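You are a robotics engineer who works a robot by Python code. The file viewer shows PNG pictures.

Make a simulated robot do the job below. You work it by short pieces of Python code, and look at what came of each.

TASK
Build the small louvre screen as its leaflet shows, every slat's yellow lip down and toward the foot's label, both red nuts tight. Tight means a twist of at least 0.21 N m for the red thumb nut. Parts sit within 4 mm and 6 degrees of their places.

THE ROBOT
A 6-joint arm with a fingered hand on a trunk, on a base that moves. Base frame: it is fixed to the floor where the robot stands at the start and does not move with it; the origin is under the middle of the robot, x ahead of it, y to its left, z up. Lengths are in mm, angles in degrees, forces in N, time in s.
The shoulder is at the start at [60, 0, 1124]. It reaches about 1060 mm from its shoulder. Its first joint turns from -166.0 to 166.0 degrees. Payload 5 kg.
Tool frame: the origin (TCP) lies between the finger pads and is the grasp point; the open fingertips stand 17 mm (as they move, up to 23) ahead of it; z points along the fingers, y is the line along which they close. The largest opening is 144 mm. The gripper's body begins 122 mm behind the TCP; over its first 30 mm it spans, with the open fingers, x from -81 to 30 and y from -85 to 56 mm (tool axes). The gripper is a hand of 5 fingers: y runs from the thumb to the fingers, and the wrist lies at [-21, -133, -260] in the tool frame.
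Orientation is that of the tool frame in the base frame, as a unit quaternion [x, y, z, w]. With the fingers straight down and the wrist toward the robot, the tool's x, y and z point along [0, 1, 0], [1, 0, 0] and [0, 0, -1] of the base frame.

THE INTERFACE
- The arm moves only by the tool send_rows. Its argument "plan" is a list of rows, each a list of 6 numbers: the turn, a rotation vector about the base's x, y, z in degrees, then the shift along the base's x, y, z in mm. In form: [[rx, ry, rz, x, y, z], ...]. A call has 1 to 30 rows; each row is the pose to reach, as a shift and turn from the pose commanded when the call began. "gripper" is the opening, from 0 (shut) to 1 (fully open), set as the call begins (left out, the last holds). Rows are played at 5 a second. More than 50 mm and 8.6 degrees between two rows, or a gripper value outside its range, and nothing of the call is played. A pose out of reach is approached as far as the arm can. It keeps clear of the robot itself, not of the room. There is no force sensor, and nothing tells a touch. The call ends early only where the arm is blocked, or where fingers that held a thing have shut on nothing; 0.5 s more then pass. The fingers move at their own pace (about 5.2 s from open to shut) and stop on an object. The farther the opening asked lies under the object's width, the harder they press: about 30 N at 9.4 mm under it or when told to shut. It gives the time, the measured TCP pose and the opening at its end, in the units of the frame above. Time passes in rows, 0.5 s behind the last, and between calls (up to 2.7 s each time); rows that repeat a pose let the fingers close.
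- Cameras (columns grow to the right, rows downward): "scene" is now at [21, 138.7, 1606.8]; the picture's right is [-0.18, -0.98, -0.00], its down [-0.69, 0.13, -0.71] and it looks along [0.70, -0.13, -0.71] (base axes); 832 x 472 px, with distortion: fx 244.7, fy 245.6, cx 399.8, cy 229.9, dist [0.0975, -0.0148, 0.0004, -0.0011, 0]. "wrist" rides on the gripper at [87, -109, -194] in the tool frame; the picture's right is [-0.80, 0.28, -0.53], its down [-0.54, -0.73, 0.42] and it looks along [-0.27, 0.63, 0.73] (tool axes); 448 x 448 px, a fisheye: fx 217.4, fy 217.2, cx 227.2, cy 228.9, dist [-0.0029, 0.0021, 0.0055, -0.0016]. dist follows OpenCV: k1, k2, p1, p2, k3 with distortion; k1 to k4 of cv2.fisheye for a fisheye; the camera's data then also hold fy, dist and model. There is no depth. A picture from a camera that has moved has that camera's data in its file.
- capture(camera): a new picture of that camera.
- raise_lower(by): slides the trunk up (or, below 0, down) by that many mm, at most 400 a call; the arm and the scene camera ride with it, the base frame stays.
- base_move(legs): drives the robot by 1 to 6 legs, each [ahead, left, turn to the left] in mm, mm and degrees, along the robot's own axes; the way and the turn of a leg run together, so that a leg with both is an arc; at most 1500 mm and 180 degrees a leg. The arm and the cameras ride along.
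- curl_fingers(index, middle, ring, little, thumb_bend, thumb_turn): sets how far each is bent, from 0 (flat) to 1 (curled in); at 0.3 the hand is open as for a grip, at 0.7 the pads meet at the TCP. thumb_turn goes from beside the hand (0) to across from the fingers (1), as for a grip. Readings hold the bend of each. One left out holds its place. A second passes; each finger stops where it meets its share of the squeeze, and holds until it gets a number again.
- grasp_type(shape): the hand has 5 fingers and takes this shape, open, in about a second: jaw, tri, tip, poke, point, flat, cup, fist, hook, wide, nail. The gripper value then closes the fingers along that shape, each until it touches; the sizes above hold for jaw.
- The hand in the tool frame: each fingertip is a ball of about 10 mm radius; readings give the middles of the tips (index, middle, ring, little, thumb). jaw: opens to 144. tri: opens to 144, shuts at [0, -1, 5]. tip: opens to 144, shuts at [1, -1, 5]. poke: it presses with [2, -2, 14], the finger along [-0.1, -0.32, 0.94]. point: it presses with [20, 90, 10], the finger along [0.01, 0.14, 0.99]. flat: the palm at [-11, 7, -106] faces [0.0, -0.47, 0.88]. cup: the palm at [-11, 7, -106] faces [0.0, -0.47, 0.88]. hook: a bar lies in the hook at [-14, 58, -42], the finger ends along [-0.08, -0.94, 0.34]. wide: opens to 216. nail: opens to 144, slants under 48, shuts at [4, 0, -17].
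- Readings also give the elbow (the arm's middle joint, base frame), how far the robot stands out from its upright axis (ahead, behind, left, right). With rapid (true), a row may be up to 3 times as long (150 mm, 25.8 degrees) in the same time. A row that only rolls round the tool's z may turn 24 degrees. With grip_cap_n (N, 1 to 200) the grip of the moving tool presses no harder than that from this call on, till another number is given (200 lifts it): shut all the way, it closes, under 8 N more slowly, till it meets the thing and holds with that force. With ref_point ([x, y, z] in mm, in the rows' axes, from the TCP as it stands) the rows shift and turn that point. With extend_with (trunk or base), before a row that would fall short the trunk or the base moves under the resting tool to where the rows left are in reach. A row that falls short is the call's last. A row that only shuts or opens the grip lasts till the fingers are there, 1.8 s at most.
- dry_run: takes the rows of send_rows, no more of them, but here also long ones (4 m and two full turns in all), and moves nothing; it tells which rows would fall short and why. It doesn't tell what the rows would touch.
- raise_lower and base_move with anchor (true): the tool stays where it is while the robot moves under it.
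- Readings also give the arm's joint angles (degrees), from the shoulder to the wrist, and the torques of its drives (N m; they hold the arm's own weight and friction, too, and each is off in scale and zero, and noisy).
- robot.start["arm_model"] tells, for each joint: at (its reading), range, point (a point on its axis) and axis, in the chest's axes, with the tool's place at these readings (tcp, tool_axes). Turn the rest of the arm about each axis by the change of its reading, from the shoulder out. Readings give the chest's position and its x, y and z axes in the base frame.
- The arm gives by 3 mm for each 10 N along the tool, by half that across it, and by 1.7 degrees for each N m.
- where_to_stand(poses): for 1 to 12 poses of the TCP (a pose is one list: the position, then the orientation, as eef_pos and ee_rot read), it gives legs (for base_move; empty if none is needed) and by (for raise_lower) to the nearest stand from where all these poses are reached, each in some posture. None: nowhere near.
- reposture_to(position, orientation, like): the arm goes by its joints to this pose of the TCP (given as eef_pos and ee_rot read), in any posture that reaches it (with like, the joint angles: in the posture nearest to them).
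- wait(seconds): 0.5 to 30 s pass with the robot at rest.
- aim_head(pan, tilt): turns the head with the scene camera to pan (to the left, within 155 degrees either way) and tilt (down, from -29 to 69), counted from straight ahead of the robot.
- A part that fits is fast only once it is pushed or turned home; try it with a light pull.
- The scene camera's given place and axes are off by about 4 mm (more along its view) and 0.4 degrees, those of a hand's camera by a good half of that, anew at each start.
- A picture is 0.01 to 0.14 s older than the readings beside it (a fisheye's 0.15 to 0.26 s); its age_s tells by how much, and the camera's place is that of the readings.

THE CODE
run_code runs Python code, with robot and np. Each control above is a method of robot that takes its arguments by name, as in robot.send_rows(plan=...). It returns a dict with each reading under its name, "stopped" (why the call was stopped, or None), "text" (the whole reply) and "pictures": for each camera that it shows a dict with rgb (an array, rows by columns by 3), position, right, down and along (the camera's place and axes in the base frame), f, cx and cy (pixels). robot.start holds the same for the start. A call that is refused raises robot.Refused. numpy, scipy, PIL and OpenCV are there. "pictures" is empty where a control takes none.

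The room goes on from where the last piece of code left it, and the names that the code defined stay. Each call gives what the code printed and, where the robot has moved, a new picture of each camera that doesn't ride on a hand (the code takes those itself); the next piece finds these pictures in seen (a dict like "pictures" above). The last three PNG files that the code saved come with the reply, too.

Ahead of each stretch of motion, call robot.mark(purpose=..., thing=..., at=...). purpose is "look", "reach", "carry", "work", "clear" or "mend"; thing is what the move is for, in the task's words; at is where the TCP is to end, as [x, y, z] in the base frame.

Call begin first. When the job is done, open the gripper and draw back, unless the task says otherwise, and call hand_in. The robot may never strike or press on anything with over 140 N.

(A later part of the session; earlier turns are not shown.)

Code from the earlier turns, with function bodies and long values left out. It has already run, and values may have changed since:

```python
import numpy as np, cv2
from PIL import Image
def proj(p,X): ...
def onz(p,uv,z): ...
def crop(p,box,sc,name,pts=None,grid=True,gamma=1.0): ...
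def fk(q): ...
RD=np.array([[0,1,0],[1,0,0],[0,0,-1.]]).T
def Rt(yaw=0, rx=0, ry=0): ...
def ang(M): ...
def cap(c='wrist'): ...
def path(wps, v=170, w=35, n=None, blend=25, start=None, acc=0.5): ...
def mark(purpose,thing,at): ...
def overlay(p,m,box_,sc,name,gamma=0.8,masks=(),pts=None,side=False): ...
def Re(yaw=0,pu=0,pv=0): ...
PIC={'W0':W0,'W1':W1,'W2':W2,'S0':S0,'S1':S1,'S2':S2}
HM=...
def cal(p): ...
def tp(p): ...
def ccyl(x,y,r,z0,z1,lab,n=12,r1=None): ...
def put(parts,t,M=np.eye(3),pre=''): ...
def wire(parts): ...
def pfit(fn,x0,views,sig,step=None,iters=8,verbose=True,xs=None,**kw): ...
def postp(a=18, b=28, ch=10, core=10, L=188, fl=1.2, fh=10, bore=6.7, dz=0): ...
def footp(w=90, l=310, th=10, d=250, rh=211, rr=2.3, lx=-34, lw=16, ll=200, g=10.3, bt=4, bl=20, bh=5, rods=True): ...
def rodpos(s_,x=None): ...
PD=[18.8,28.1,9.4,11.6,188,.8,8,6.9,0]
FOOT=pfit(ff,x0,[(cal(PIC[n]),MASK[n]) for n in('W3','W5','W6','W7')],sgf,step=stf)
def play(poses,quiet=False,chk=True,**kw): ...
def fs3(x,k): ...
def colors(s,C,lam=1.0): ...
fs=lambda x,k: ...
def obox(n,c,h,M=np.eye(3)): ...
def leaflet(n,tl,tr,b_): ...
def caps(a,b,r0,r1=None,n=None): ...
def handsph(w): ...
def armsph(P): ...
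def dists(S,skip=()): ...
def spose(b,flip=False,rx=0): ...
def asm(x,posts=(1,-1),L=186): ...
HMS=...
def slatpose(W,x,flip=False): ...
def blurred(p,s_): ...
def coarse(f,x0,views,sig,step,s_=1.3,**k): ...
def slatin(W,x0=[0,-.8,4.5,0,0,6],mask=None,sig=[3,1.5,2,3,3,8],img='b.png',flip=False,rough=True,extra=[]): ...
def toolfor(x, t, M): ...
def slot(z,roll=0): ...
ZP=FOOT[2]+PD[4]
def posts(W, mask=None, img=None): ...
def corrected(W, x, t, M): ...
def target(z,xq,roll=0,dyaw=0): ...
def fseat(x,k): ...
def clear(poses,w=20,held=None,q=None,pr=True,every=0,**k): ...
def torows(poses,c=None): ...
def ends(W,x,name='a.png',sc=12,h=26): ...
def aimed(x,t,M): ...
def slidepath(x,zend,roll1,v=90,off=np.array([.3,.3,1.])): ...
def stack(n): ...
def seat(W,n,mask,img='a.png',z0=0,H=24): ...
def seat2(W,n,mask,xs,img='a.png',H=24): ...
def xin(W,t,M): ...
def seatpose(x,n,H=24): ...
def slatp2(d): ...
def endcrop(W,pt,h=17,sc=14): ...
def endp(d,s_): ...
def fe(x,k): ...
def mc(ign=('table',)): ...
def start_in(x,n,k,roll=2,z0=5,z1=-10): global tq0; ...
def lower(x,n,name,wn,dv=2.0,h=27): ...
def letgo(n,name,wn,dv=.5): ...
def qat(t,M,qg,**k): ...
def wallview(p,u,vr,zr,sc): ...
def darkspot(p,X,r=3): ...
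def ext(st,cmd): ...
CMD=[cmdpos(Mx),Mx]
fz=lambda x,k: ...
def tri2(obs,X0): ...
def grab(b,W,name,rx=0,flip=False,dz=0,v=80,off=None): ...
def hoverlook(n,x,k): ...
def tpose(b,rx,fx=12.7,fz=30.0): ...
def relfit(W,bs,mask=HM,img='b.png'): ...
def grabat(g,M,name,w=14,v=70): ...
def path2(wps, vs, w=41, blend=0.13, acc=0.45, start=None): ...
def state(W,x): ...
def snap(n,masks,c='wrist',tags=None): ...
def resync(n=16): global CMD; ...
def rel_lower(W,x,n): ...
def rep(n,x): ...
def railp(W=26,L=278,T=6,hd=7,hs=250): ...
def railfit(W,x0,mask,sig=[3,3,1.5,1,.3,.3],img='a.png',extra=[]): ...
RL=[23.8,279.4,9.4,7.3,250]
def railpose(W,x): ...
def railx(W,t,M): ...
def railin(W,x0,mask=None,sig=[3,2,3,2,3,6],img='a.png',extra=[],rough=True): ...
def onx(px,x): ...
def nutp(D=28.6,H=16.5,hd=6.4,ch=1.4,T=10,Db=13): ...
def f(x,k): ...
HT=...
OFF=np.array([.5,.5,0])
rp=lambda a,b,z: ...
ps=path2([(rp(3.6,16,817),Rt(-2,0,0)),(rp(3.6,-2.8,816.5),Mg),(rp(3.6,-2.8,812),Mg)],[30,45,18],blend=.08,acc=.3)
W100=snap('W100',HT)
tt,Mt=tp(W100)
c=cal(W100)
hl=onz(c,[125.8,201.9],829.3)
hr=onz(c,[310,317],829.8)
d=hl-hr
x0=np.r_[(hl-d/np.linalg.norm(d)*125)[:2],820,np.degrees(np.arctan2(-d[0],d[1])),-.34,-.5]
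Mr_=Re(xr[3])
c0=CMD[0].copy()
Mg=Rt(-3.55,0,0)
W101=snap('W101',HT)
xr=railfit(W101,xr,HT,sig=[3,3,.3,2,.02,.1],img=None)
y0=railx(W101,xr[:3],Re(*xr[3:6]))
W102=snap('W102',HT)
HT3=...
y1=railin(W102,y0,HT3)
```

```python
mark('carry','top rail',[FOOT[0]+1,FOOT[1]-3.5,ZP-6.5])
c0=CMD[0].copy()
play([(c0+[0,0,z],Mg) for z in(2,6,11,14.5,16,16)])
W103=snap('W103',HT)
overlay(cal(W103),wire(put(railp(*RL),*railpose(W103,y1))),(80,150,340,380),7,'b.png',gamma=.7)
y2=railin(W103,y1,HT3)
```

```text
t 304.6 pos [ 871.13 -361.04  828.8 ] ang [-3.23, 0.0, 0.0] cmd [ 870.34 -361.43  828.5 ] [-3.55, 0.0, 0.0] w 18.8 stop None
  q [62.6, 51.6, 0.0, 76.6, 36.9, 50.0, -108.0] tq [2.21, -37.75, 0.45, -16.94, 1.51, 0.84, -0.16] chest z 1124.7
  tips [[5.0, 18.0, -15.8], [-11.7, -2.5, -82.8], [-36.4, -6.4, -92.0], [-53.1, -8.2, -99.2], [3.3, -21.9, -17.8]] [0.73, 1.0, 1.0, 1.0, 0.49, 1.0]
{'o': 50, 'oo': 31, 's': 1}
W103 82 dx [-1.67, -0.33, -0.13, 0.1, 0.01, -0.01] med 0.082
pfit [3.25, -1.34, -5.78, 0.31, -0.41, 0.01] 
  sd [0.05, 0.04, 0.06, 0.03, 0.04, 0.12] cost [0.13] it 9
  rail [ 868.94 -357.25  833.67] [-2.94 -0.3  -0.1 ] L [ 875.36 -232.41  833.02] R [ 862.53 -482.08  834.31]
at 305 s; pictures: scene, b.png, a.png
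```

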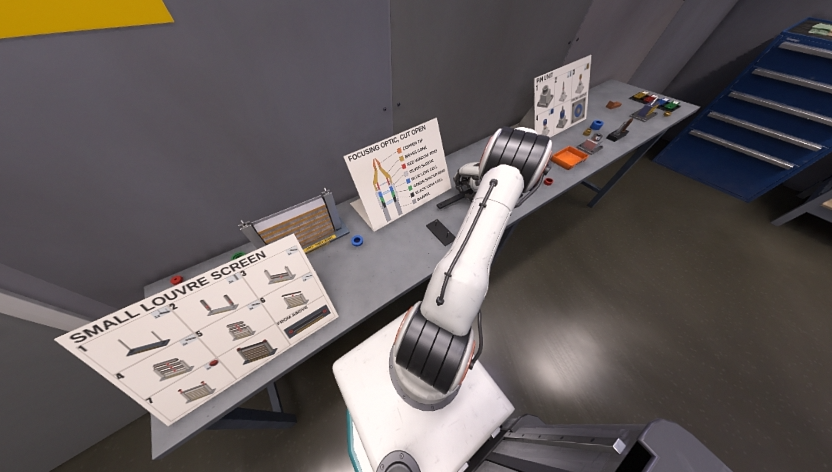

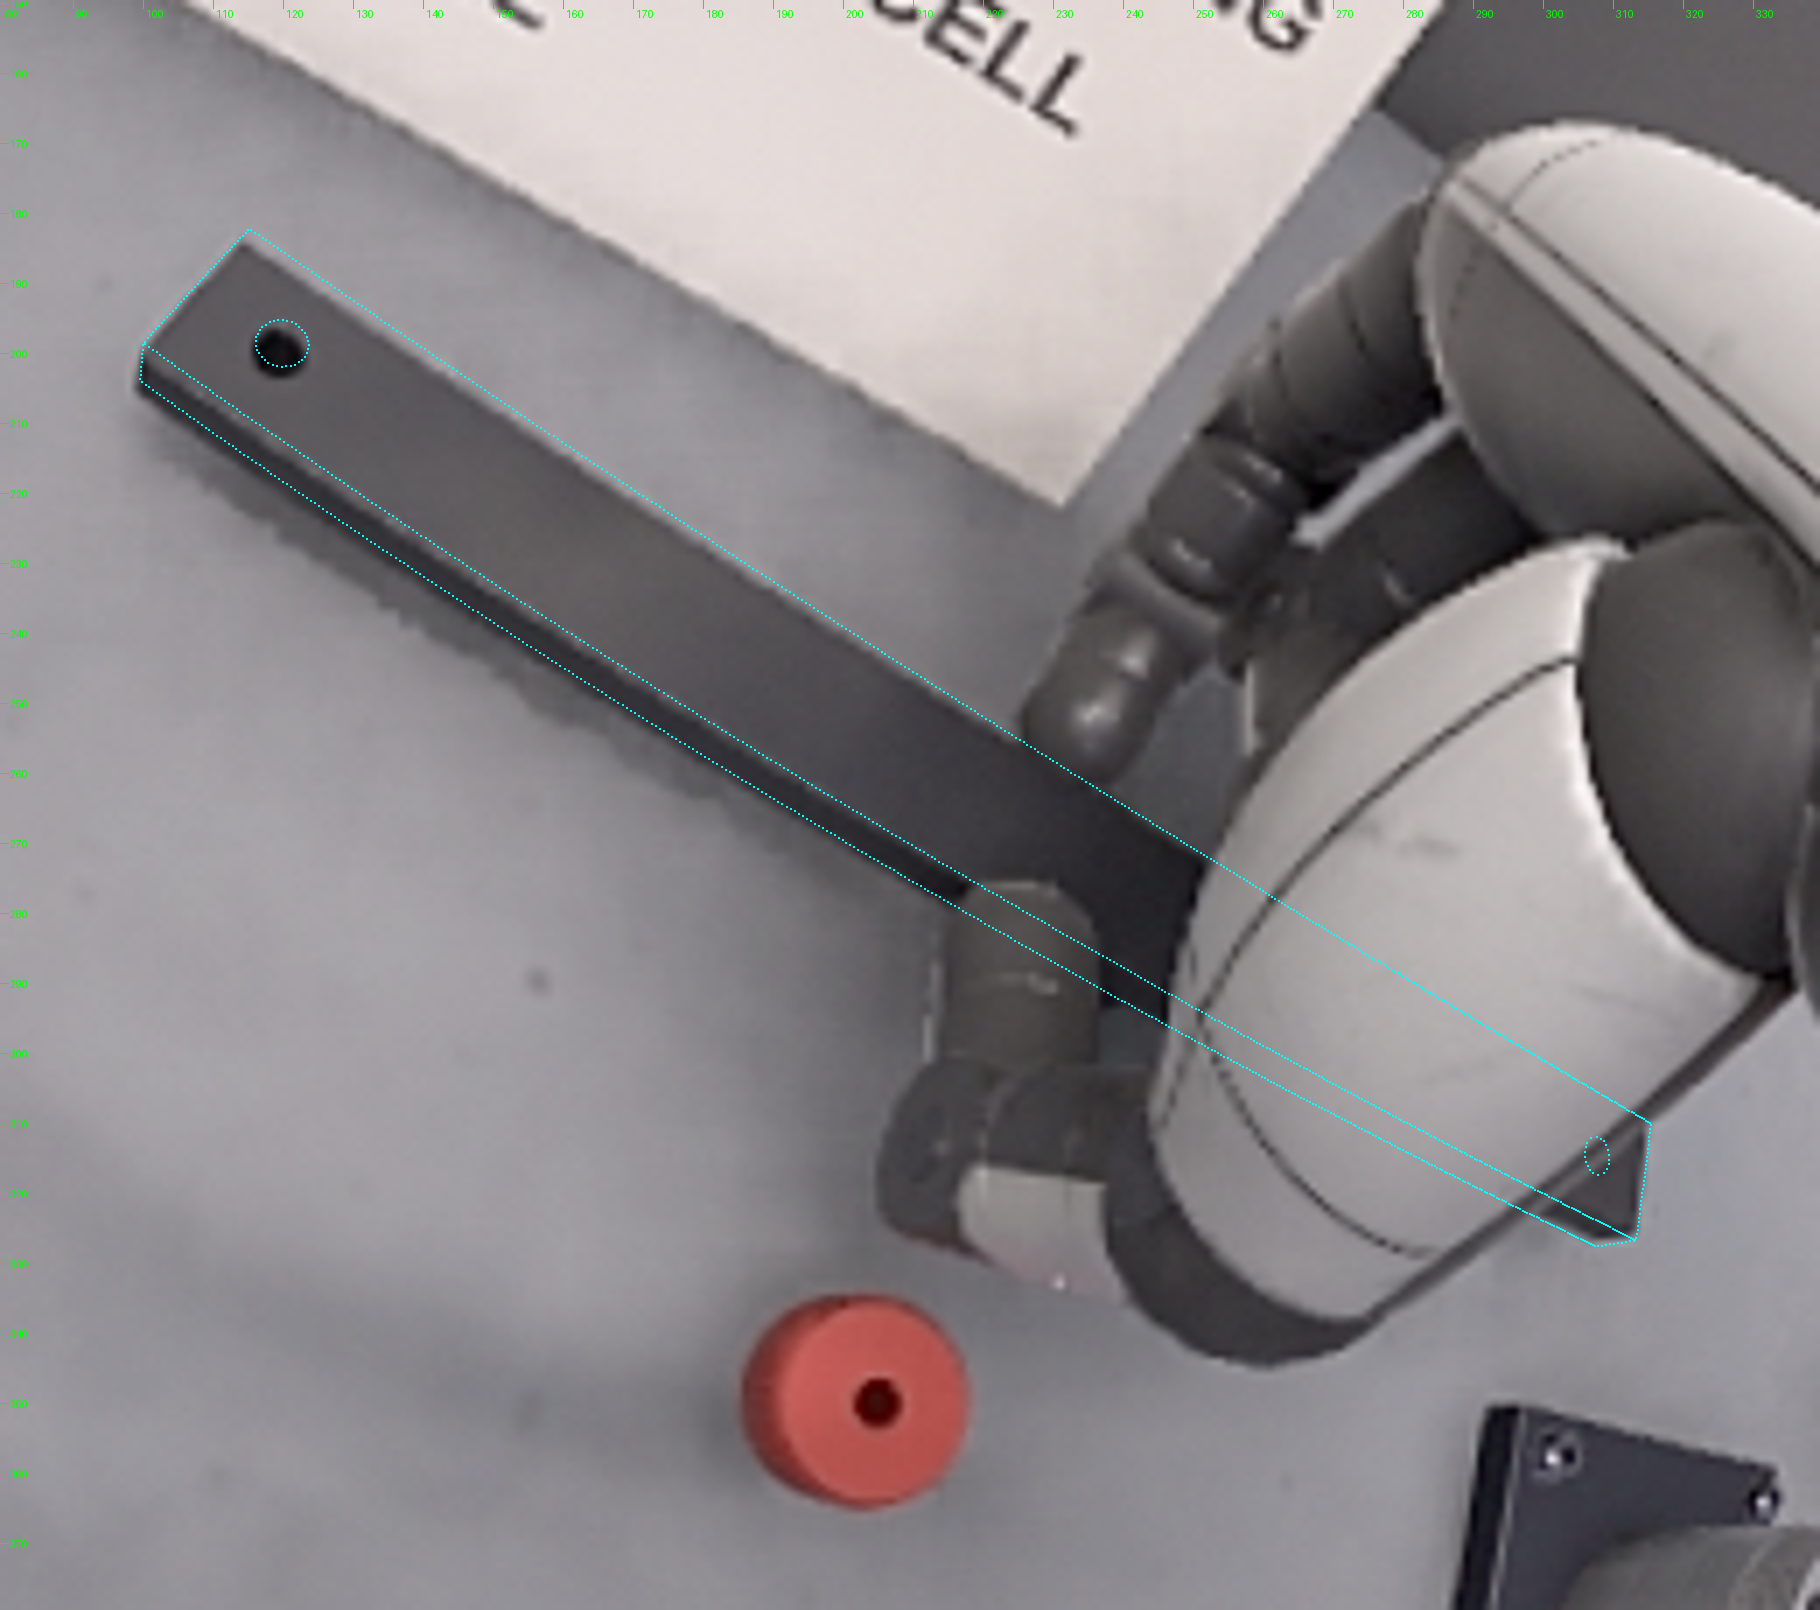

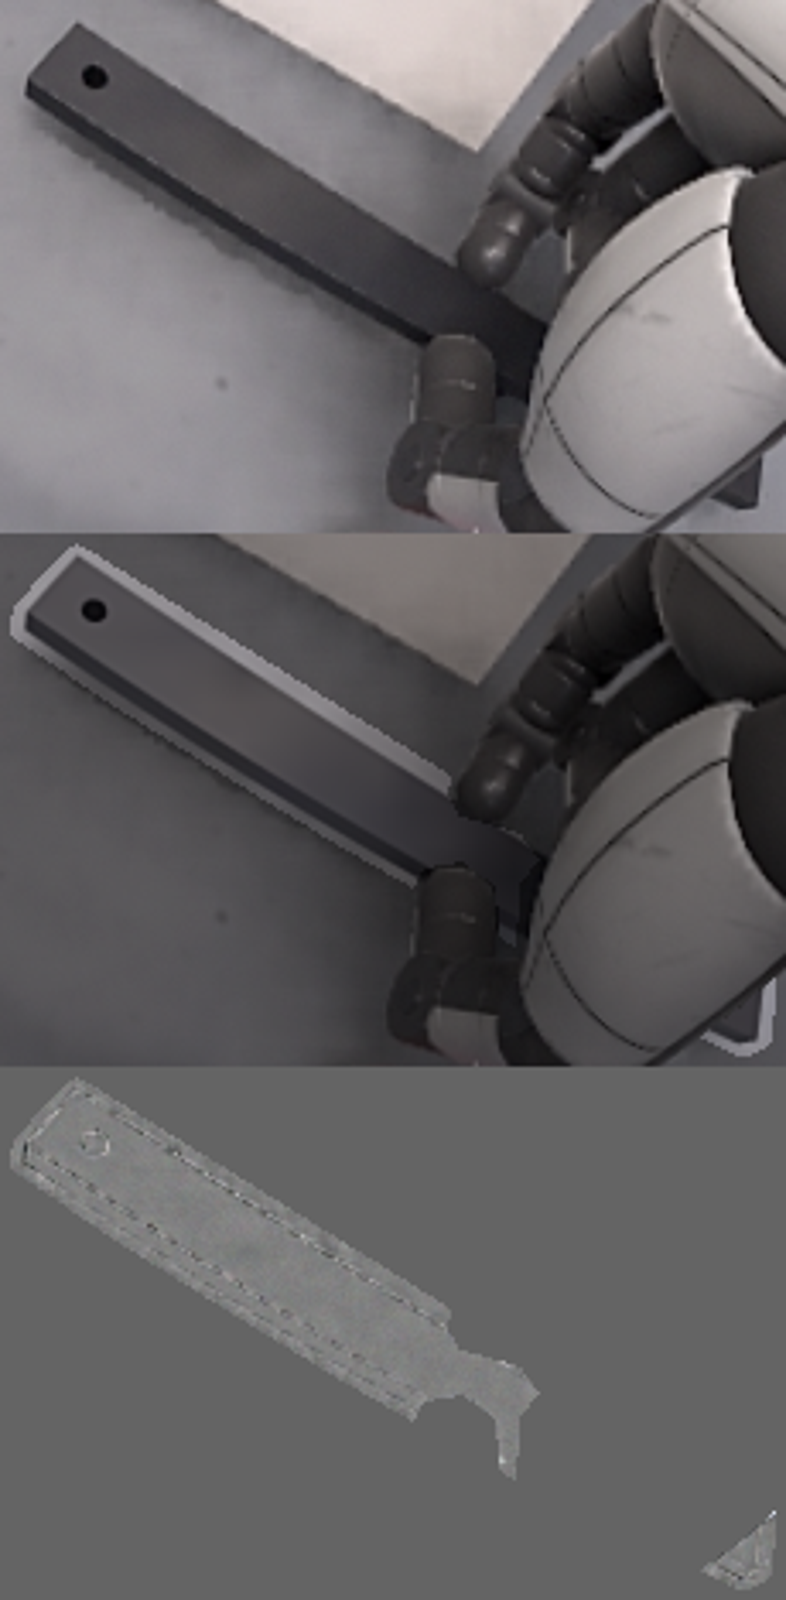

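```python
W104=snap('W104',HT); y3=railin(W104,y2,HT3,img=None,rough=False)
def railtool(x,t,M):
    Mt=M@Re(*x[3:6]).T@RD; return t-Mt@np.array(x[:3]),Mt
HELD=np.concatenate([caps((-135,s_*6,-10.5),(141,s_*6,-10.5),7.5) for s_ in(1,-1)]+[caps((3,-22,-18),(3,-55,-29),12),caps((3,-55,-29),(5,-66,-75),13,22),caps((5,-66,-75),(8,-45,-120),22,26),caps((4,18,-17),(6,38,-28),10),caps((6,38,-28),(10,55,-56),11)])
tg,Mtg=railtool(y3+[0,0,0,0,.3,0],np.array([FOOT[0],FOOT[1],1049.]),Re(FOOT[3]))
print(tg,ang(Mtg))
ps=path([(CMD[0]+[-2,12,50],None),(np.array([945,-20,1052.]),Mtg),(tg+[-12,-60,14],Mtg),(tg,Mtg)],v=190,blend=55,acc=.9); ps+=[ps[-1]]
clear(ps,w=19,held=HELD)
```

```text
{'o': 50, 'oo': 31, 's': 1}
W104 82 dx [-1.63, -0.3, -0.08, 0.11, 0.0, -0.02] med 0.086
pfit [3.27, -1.33, -5.76, 0.31, -0.42, -0.01] 
  sd [0.05, 0.04, 0.06, 0.03, 0.04, 0.12] cost [0.122] it 0
  rail [ 869.01 -357.25  833.62] [-2.94 -0.3  -0.12] L [ 875.41 -232.42  832.96] R [ 862.61 -482.09  834.28]
[1022.25  299.29 1043.23] [-0.9   0.01  0.12]
26 rows;  clear {('hand', 'optic'): (9, 0), ('hand', 'table'): (-3, 0), ('hand', 'nut1'): (23, 0), ('part', 'optic'): (30, 0), ('part', 'table'): (16, 0), ('part', 'barrelplate'): (33, 0), ('part', 'nut1'): (15, 0), ('part', 'rodR'): (7, 25), ('hand', 'postR'): (23, 18), ('hand', 'rodR'): (2, 18), ('hand', 'stack'): (14, 25), ('part', 'postR'): (29, 25), ('part', 'postL'): (29, 24), ('part', 'rodL'): (7, 24), ('part', 'stack'): (32, 25)} 
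  qmin [  -9.97    0.1    76.54  -22.23   28.3  -107.44] qmax [ 62.57  51.47 118.66  37.13  50.42  14.91] qend [ -9.97   6.21 113.39 -22.23  28.42  14.91] maxstep [ 5.1   4.71  5.18  7.    2.51 10.56]
at 305 s; pictures: none, as the robot has not moved
```

```python
play(ps)
W105=snap('W105',HT)
y4=railin(W105,y3,HT3,extra=asm(FOOT[:4])+stack(7)); tt,Mt=tp(W105); print('true',tt,ang(Mt),'off',tt-CMD[0]); print(rodpos(1),rodpos(-1))
crop(W105,(60,150,340,380),7,'b.png',gamma=.7)
```

```text
t 310.8 pos [1022.3   299.18 1041.9 ] ang [-0.85, -0.09, 0.5] cmd [1022.25  299.29 1043.23] [-0.9, 0.01, 0.12] w 18.4 stop None
  q [-9.7, 6.0, 0.0, 113.7, -21.1, 28.2, 13.9] tq [2.19, -24.09, 0.05, -19.24, -0.45, -2.36, -0.3] chest z 1123.4
  tips [[5.0, 18.0, -15.8], [-11.7, -2.5, -82.8], [-36.4, -6.4, -92.0], [-53.1, -8.2, -99.2], [3.3, -21.9, -17.8]] [0.73, 1.0, 1.0, 1.0, 0.49, 1.0]
{'o': 51, 'oo': 30, 'f': 2, 't': 1, 'h': 1, 'c': 1, 's': 14, 'k': 2}
W105 102 dx [-2.22, -2.32, 1.5, 0.04, 0.02, -0.02] med 0.044
pfit [3.67, -0.35, -4.39, 0.21, -0.35, -2.04] 
  sd [0.08, 0.1, 0.15, 0.06, 0.09, 0.21] cost [0.165] it 8
  rail [1022.1   304.37 1046.63] [-0.58  0.07 -2.06] L [1023.36  429.36 1046.79] R [1020.84  179.37 1046.47]
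true [1022.41  300.73 1042.21] [-0.78 -0.01  0.42] off [ 0.15  1.43 -1.02]
[1022.27  427.48 1039.25] [1019.69  177.65 1039.25]
at 311 s; pictures: scene, a.png, b.png
```

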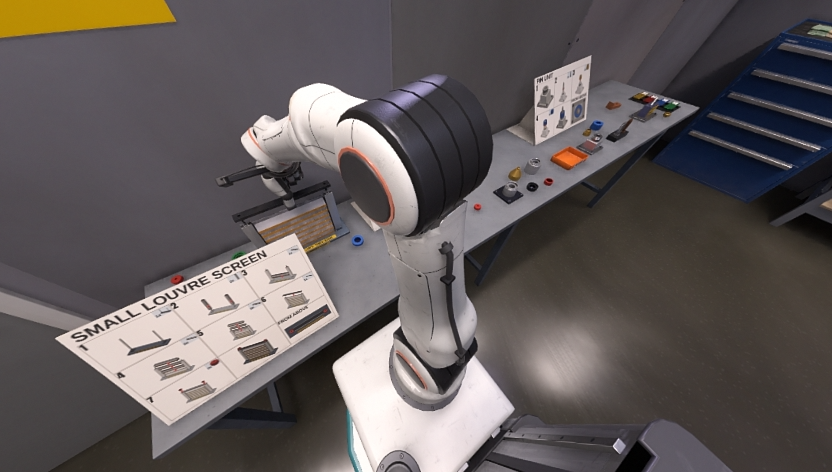

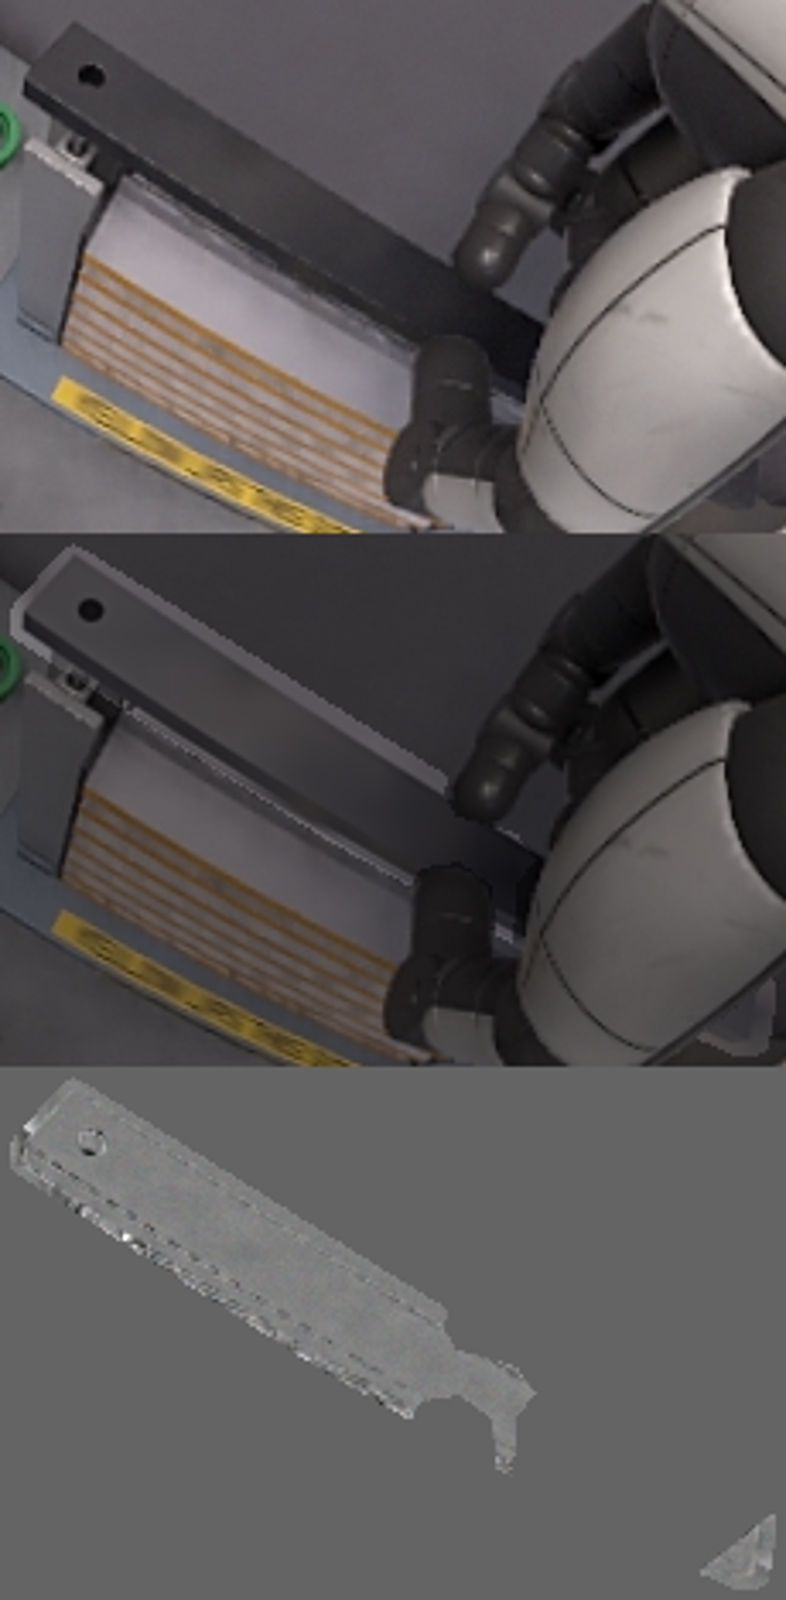

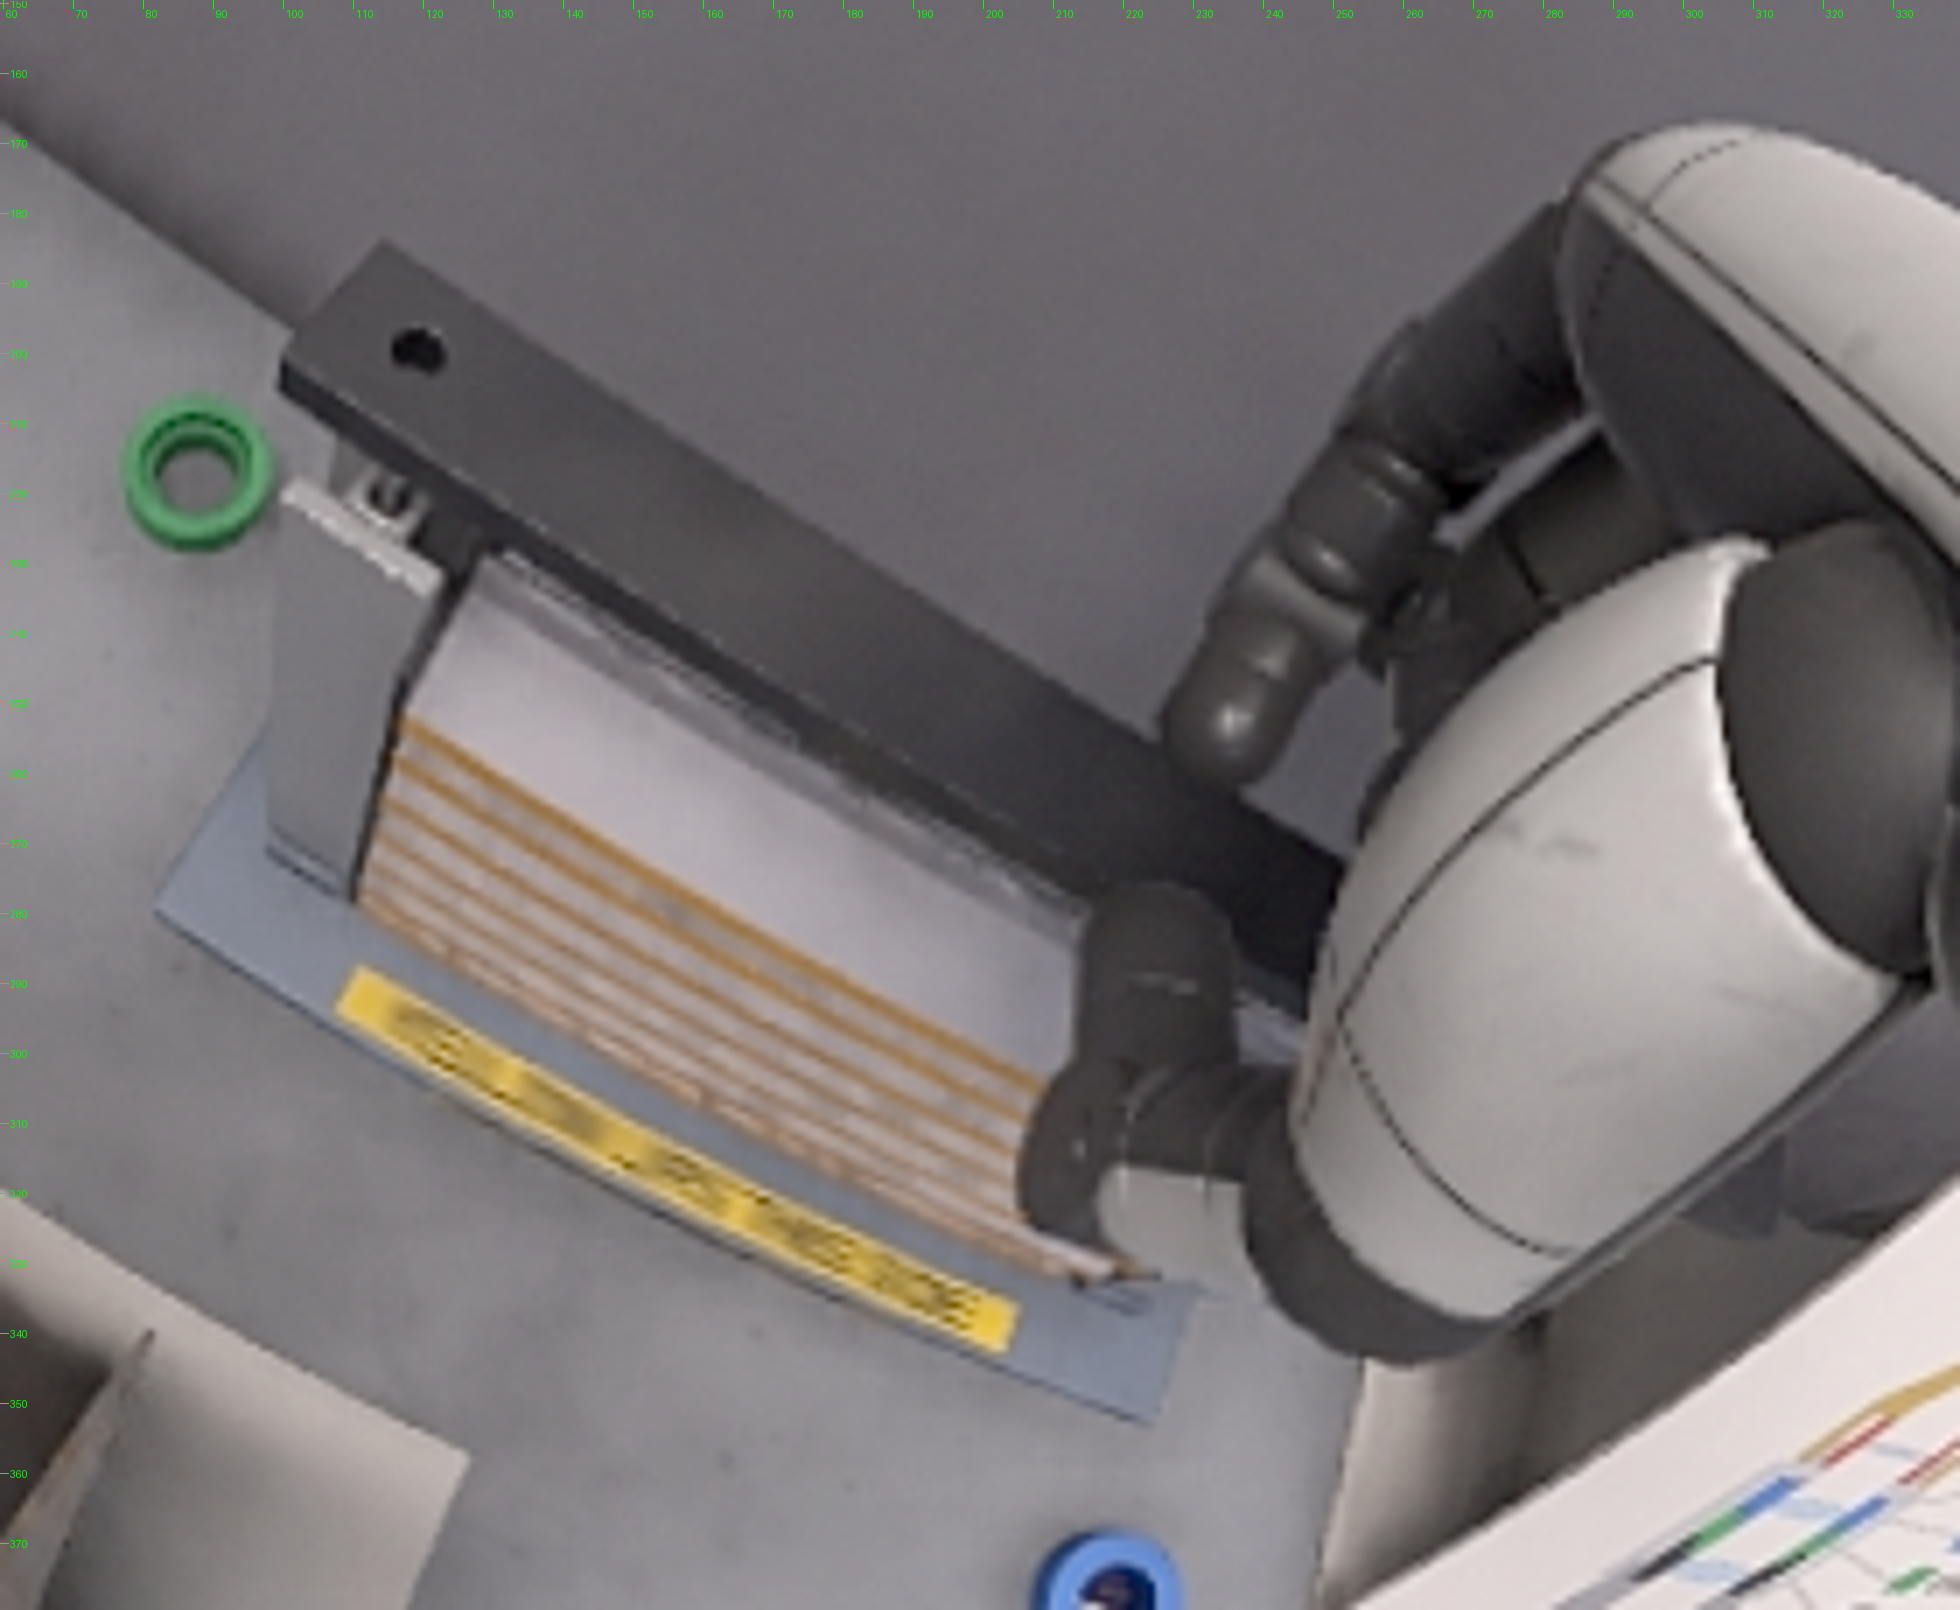

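```python
print(FOOT)
# in-hand pose from the picture with the rail flat on the bench
xt=railfit(W102,np.r_[870,-357.7,820.3,-3.45,0,0],HT3,sig=[3,3,1,2,.001,.003],img=None); yA=railx(W102,xt[:3],Re(*xt[3:6])); print('flat',yA)
yB=railin(W104,yA+[0,0,.5,.6,0,0],HT3,sig=[.3,.3,.02,1,.01,.05],img=None,rough=False)
yC=railin(W105,yB,HT3,sig=[.3,.3,.02,1,.01,.05],img=None,rough=False,extra=asm(FOOT[:4])+stack(7))
for n in('W84','W86','W87','W88','W89'):
    W=PIC[n]
    print(n,[proj(cal(W),rodpos(s_)).round(1) for s_ in(1,-1)])
ims=[]
for n in('W84','W86','W87','W88','W89'):
    col=[]
    for s_ in(1,-1):
        W=PIC[n]; c=proj(cal(W),rodpos(s_)+[0,0,-8]).round().astype(int)
        crop(W,(c[0]-12,c[1]-12,c[0]+12,c[1]+12),16,'/tmp/t.jpg',gamma=.7,pts=proj(cal(W),np.array([rodpos(s_)+[0,0,-z] for z in(-3,0,5,10,15,22)]))); col.append(np.array(Image.open('/tmp/t.jpg')))
    ims.append(np.concatenate(col,0))
Image.fromarray(np.concatenate(ims,1)).save('a.png')
S16=cap('scene'); PIC['S16']=S16; crop(S16,(222,170,352,250),14,'b.png',gamma=.7)
```

```text
[1020.98  302.57  832.19   -0.59   89.87  309.26   10.56  249.84  207.06    2.87  -33.93   15.91  202.15   10.2     4.     20.      8.  ]
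pfit [869.71, -358.09, 820.58, -3.41, -0.0, -0.0] 
  sd [0.03, 0.02, 0.04, 0.01, 0.0, 0.0] cost [0.17] it 1
flat [ 3.22 -1.39 -6.9  -0.13 -0.16  0.1 ]
pfit [2.97, -1.68, -6.35, 0.47, -0.15, 0.13] 
  sd [0.03, 0.02, 0.02, 0.01, 0.01, 0.05] cost [0.129] it 2
  rail [ 868.64 -357.53  834.22] [-2.77 -0.04  0.02] L [ 874.68 -232.68  834.14] R [ 862.61 -482.39  834.29]
pfit [3.0, -1.72, -6.35, 0.31, -0.15, 0.08] 
  sd [0.05, 0.04, 0.02, 0.02, 0.01, 0.05] cost [0.181] it 2
  rail [1020.72  303.7  1048.59] [-0.47  0.26  0.07] L [1021.75  428.69 1049.16] R [1019.7   178.7  1048.01]
W84 [array([124.3, 207.2]), array([302.2, 317.8])]
W86 [array([125.7, 203.9]), array([305.9, 317.3])]
W87 [array([127.1, 199. ]), array([312.5, 315.3])]
W88 [array([127.1, 198.2]), array([312.2, 315.3])]
W89 [array([107.8, 190.8]), array([260.7, 294.9])]
at 311 s; pictures: a.png, b.png
```

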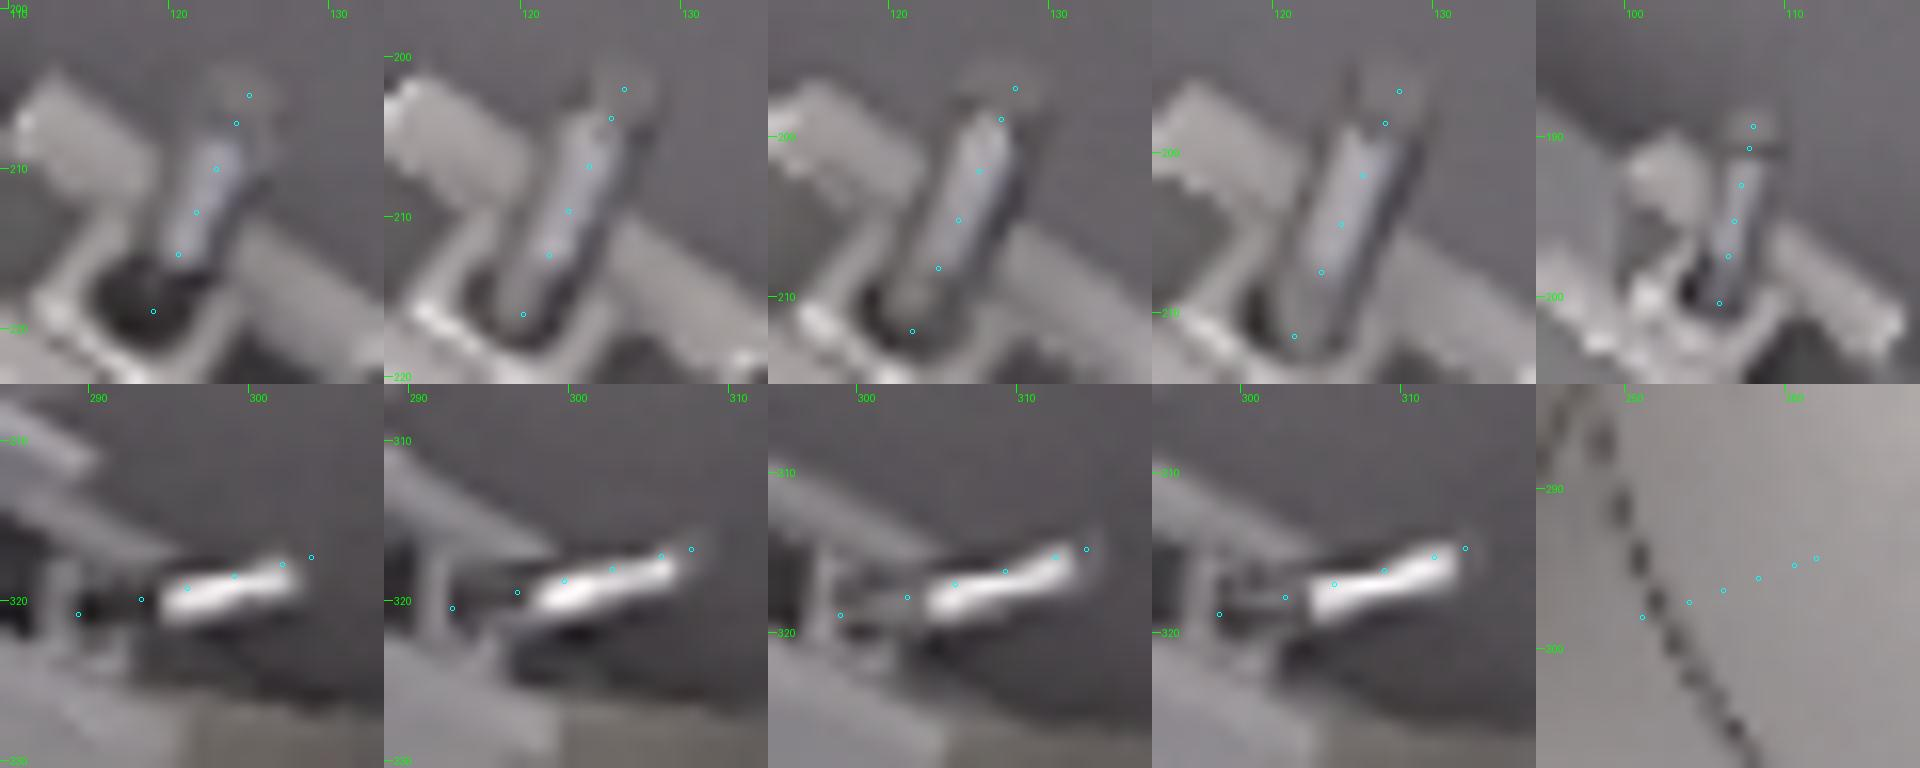

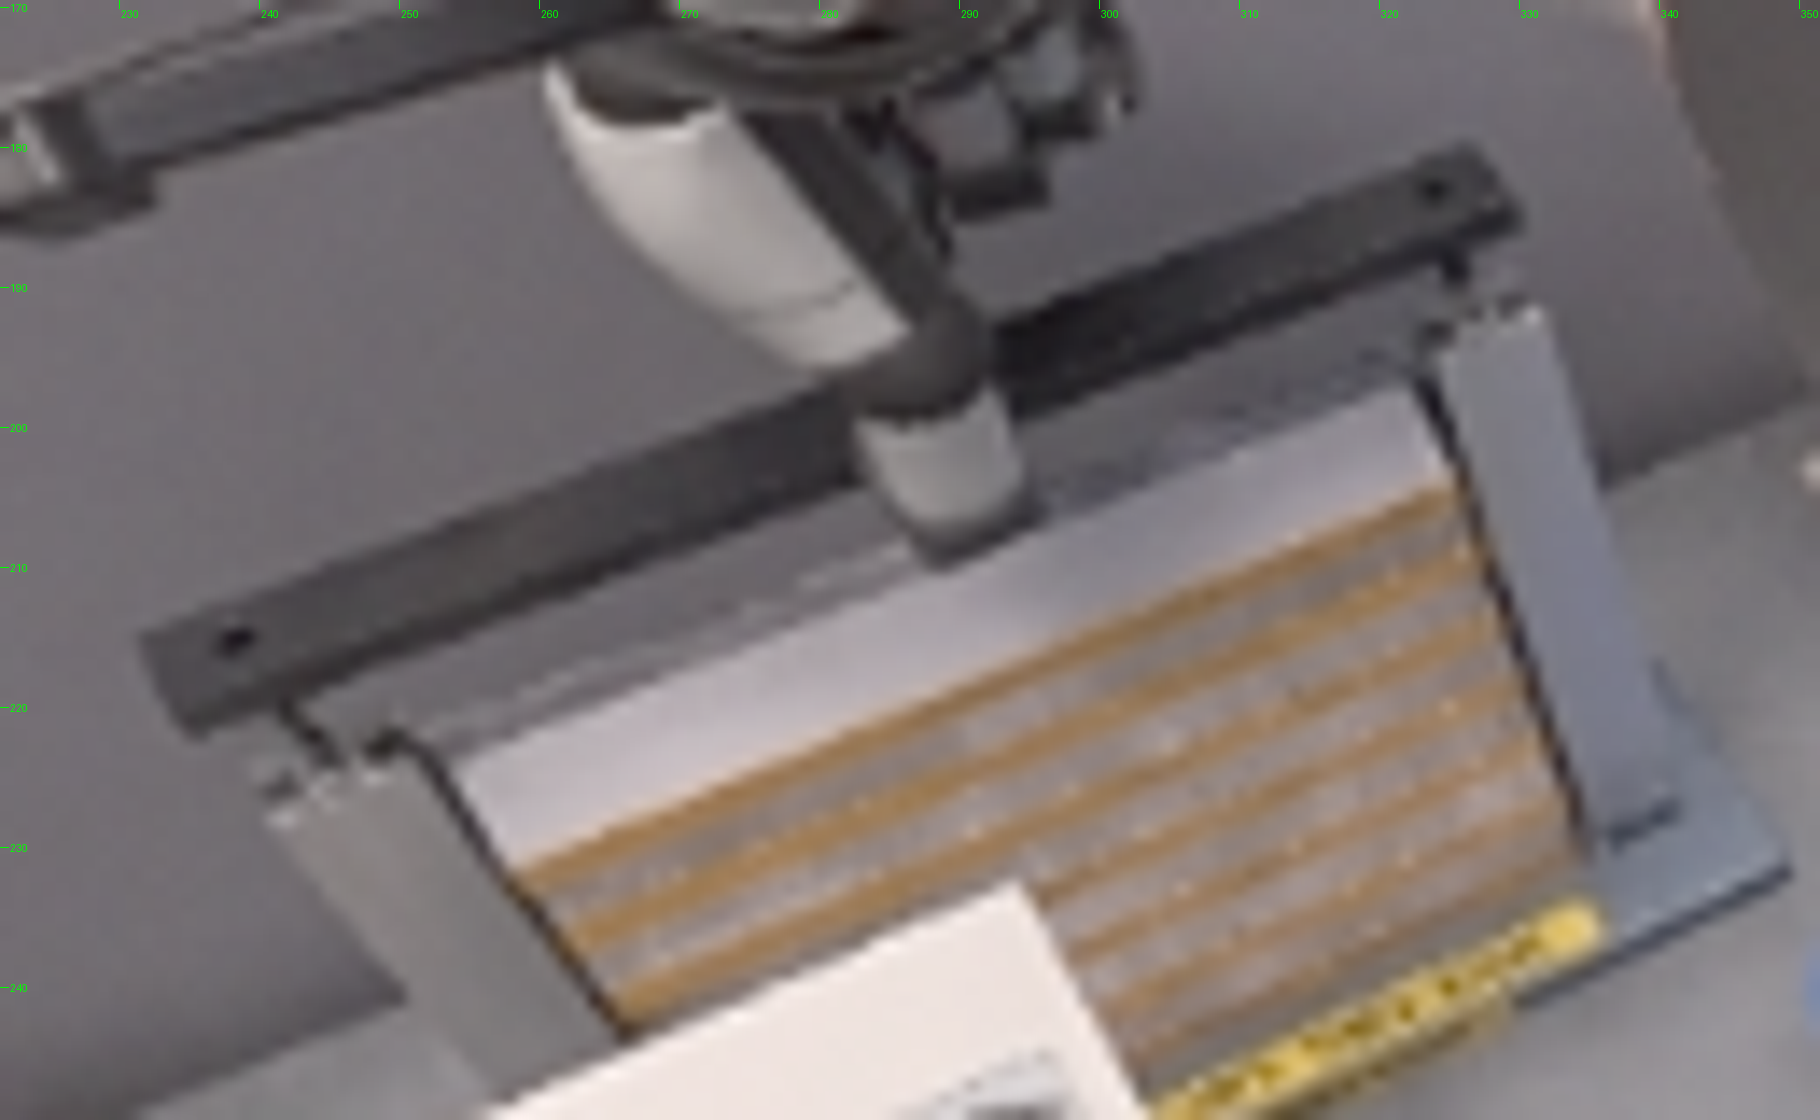

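```python
def fpost(x,k): 
    return put(footp(*FOOT[4:]),FOOT[:3],Re(FOOT[3]),'A')+put(stack(7),[0,1.2,1])+put(postp(*PD),FOOT[:3]+Re(FOOT[3])@[0,125,0]+x[:3],Re(FOOT[3]),'P1')+EX
for n,m in(('W88',HMS),('W89',HM),('W105',HT3)):
    EX=put(railp(*RL),*railpose(W105,yC),'R') if n=='W105' else []
    print(n); pfit(fpost,[0,0,1.5],[(cal(PIC[n]),m)],[2,2,.01],only=['P1'],iters=12)
    pfit(lambda x,k: put(footp(*FOOT[4:]),FOOT[:3]+[x[0],x[1],0],Re(FOOT[3]+x[2]),'A')+put(stack(7),[0,1.2,1])+asm(FOOT[:4])[11:]+EX,[0,0,0],[(cal(PIC[n]),m)],[2,2,1],only=['A'],iters=12)
RT={1:np.array([1021.8,427.8,1042.6]),-1:np.array([1019.4,177.9,1042.6])}
HS=[[(255,170),(305,170),(296,192),(297,208),(288,212),(281,203),(280,197),(262,184)],[(225,262),(294,230),(312,262)]]
def fs(x,k):
    o=np.r_[x[0],x[1],0]; P=put(asm(np.r_[FOOT[:3],FOOT[3]+x[2],187,210.3])+put(stack(7),[0,1.2,1]),o)
    t,M=railpose(W105,yC)
    return P+put(railp(*RL),t+o+np.r_[x[3],x[4],0],Re(x[5]+x[2])@M,'R')
x=coarse(fs,np.zeros(6),[(cal(S16),HS)],[8,8,1,.1,.1,.1],[1,1,.4,1,1,.4],iters=12)
x=pfit(fs,np.zeros(6),[(cal(S16),HS)],[8,8,.3,3,3,1],step=[1,1,.4,1,1,.4],xs=x,iters=14); pfit.V[0].img().save('a.png')
```

```text
W88
pfit [-0.46, 0.46, 1.5] 
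  sd [0.02, 0.03, 0.01] cost [0.591] it 4
pfit [-0.05, -0.55, -0.04] 
  sd [0.02, 0.05, 0.01] cost [0.723] it 4
W89
pfit [-0.85, -0.07, 1.5] 
  sd [0.03, 0.04, 0.01] cost [0.666] it 3
pfit [-0.14, -0.04, 0.01] 
  sd [0.02, 0.06, 0.02] cost [0.627] it 2
W105
pfit [-0.8, 0.17, 1.5] 
  sd [0.03, 0.03, 0.01] cost [0.48] it 4
pfit [-0.17, -0.25, -0.03] 
  sd [0.02, 0.06, 0.02] cost [0.614] it 3
pfit [0.19, -0.11, -0.03, -2.17, -1.66, -0.02] 
  sd [0.05, 0.05, 0.06, 0.09, 0.17, 0.08] cost [0.488] it 3
at 311 s; pictures: a.png
```

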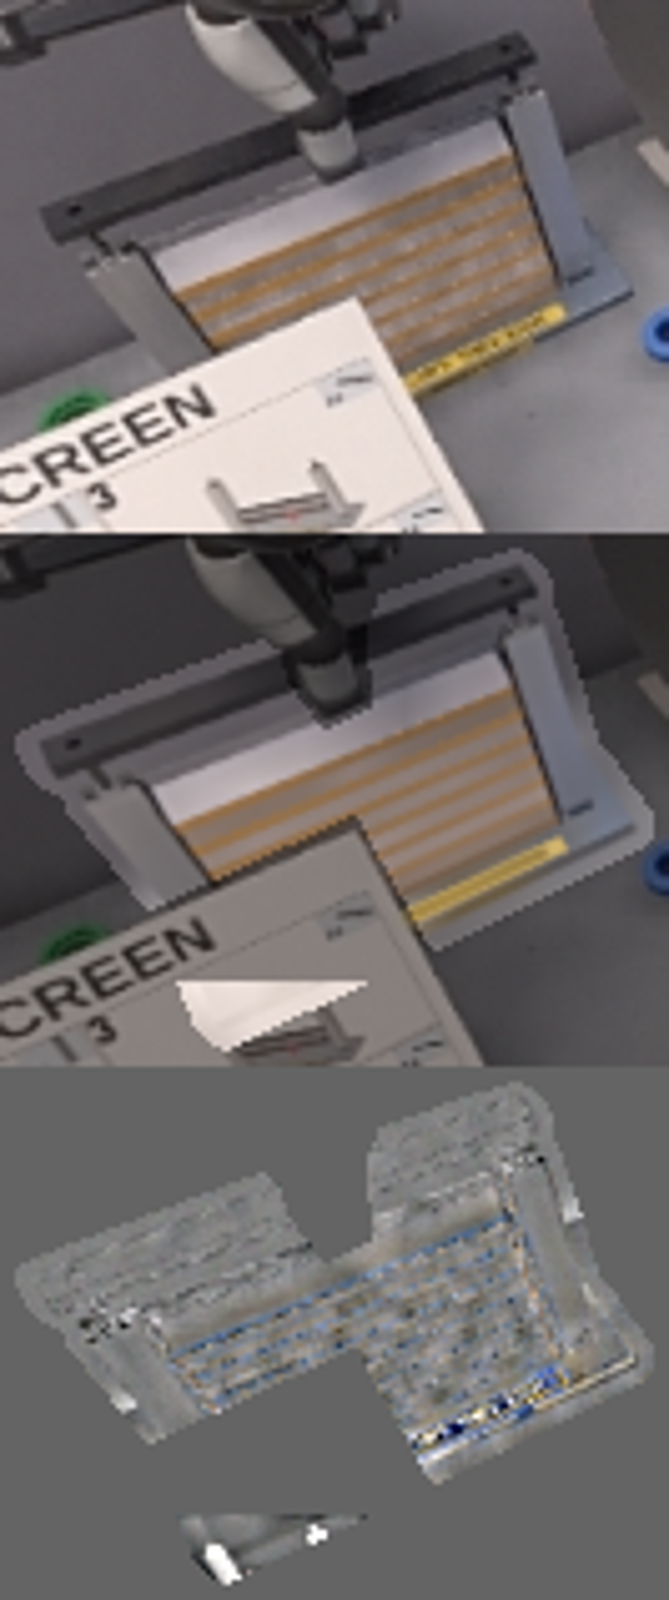

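```python
Sa=dict(S16); Sa['rgb']=np.mean([cap('scene')['rgb'] for i in range(6)],0).round().astype(np.uint8)
HS2=[HS[0],[(200,248),(243,233),(256,228),(252,220),(320,192),(325,201),(336,197),(380,180),(380,320),(200,320)]]
def fs(x,k):
    P=[]
    for i,s_ in enumerate((1,-1)):
        o=np.r_[RT[s_][:2],FOOT[2]]; d=list(PD); d[4]=187
        P+=put(postp(*d),o+[x[4+i],x[6+i],0],Re(FOOT[3]),'P%d'%s_)+put([ccyl(0,0,2.9,180,210.4,'rod',n=8)],o+[x[4+i],x[8+i],0],pre='T%d'%s_)
    t,M=railpose(W105,yC)
    return P+put(railp(RL[0],RL[1]+x[3],RL[2],RL[3],250+x[3]),t+np.r_[x[0],x[1],0],Re(x[2])@M,'R')
x=pfit(fs,[-2,-1.7,0,0,0,0,0,0,0,0],[(cal(Sa),HS2)],[3,3,1,2]+[3]*6,step=[1,1,.4]+[1]*7,iters=14); pfit.V[0].img().save('a.png')
```

```text
pfit [-1.99, -1.71, -0.05, -0.76, 0.31, -1.71, -0.25, -0.81, -0.88, 0.51] 
  sd [0.08, 0.16, 0.05, 0.3, 0.32, 0.34, 0.2, 0.23, 0.19, 0.36] cost [0.217] it 4
at 311 s; pictures: a.png
```

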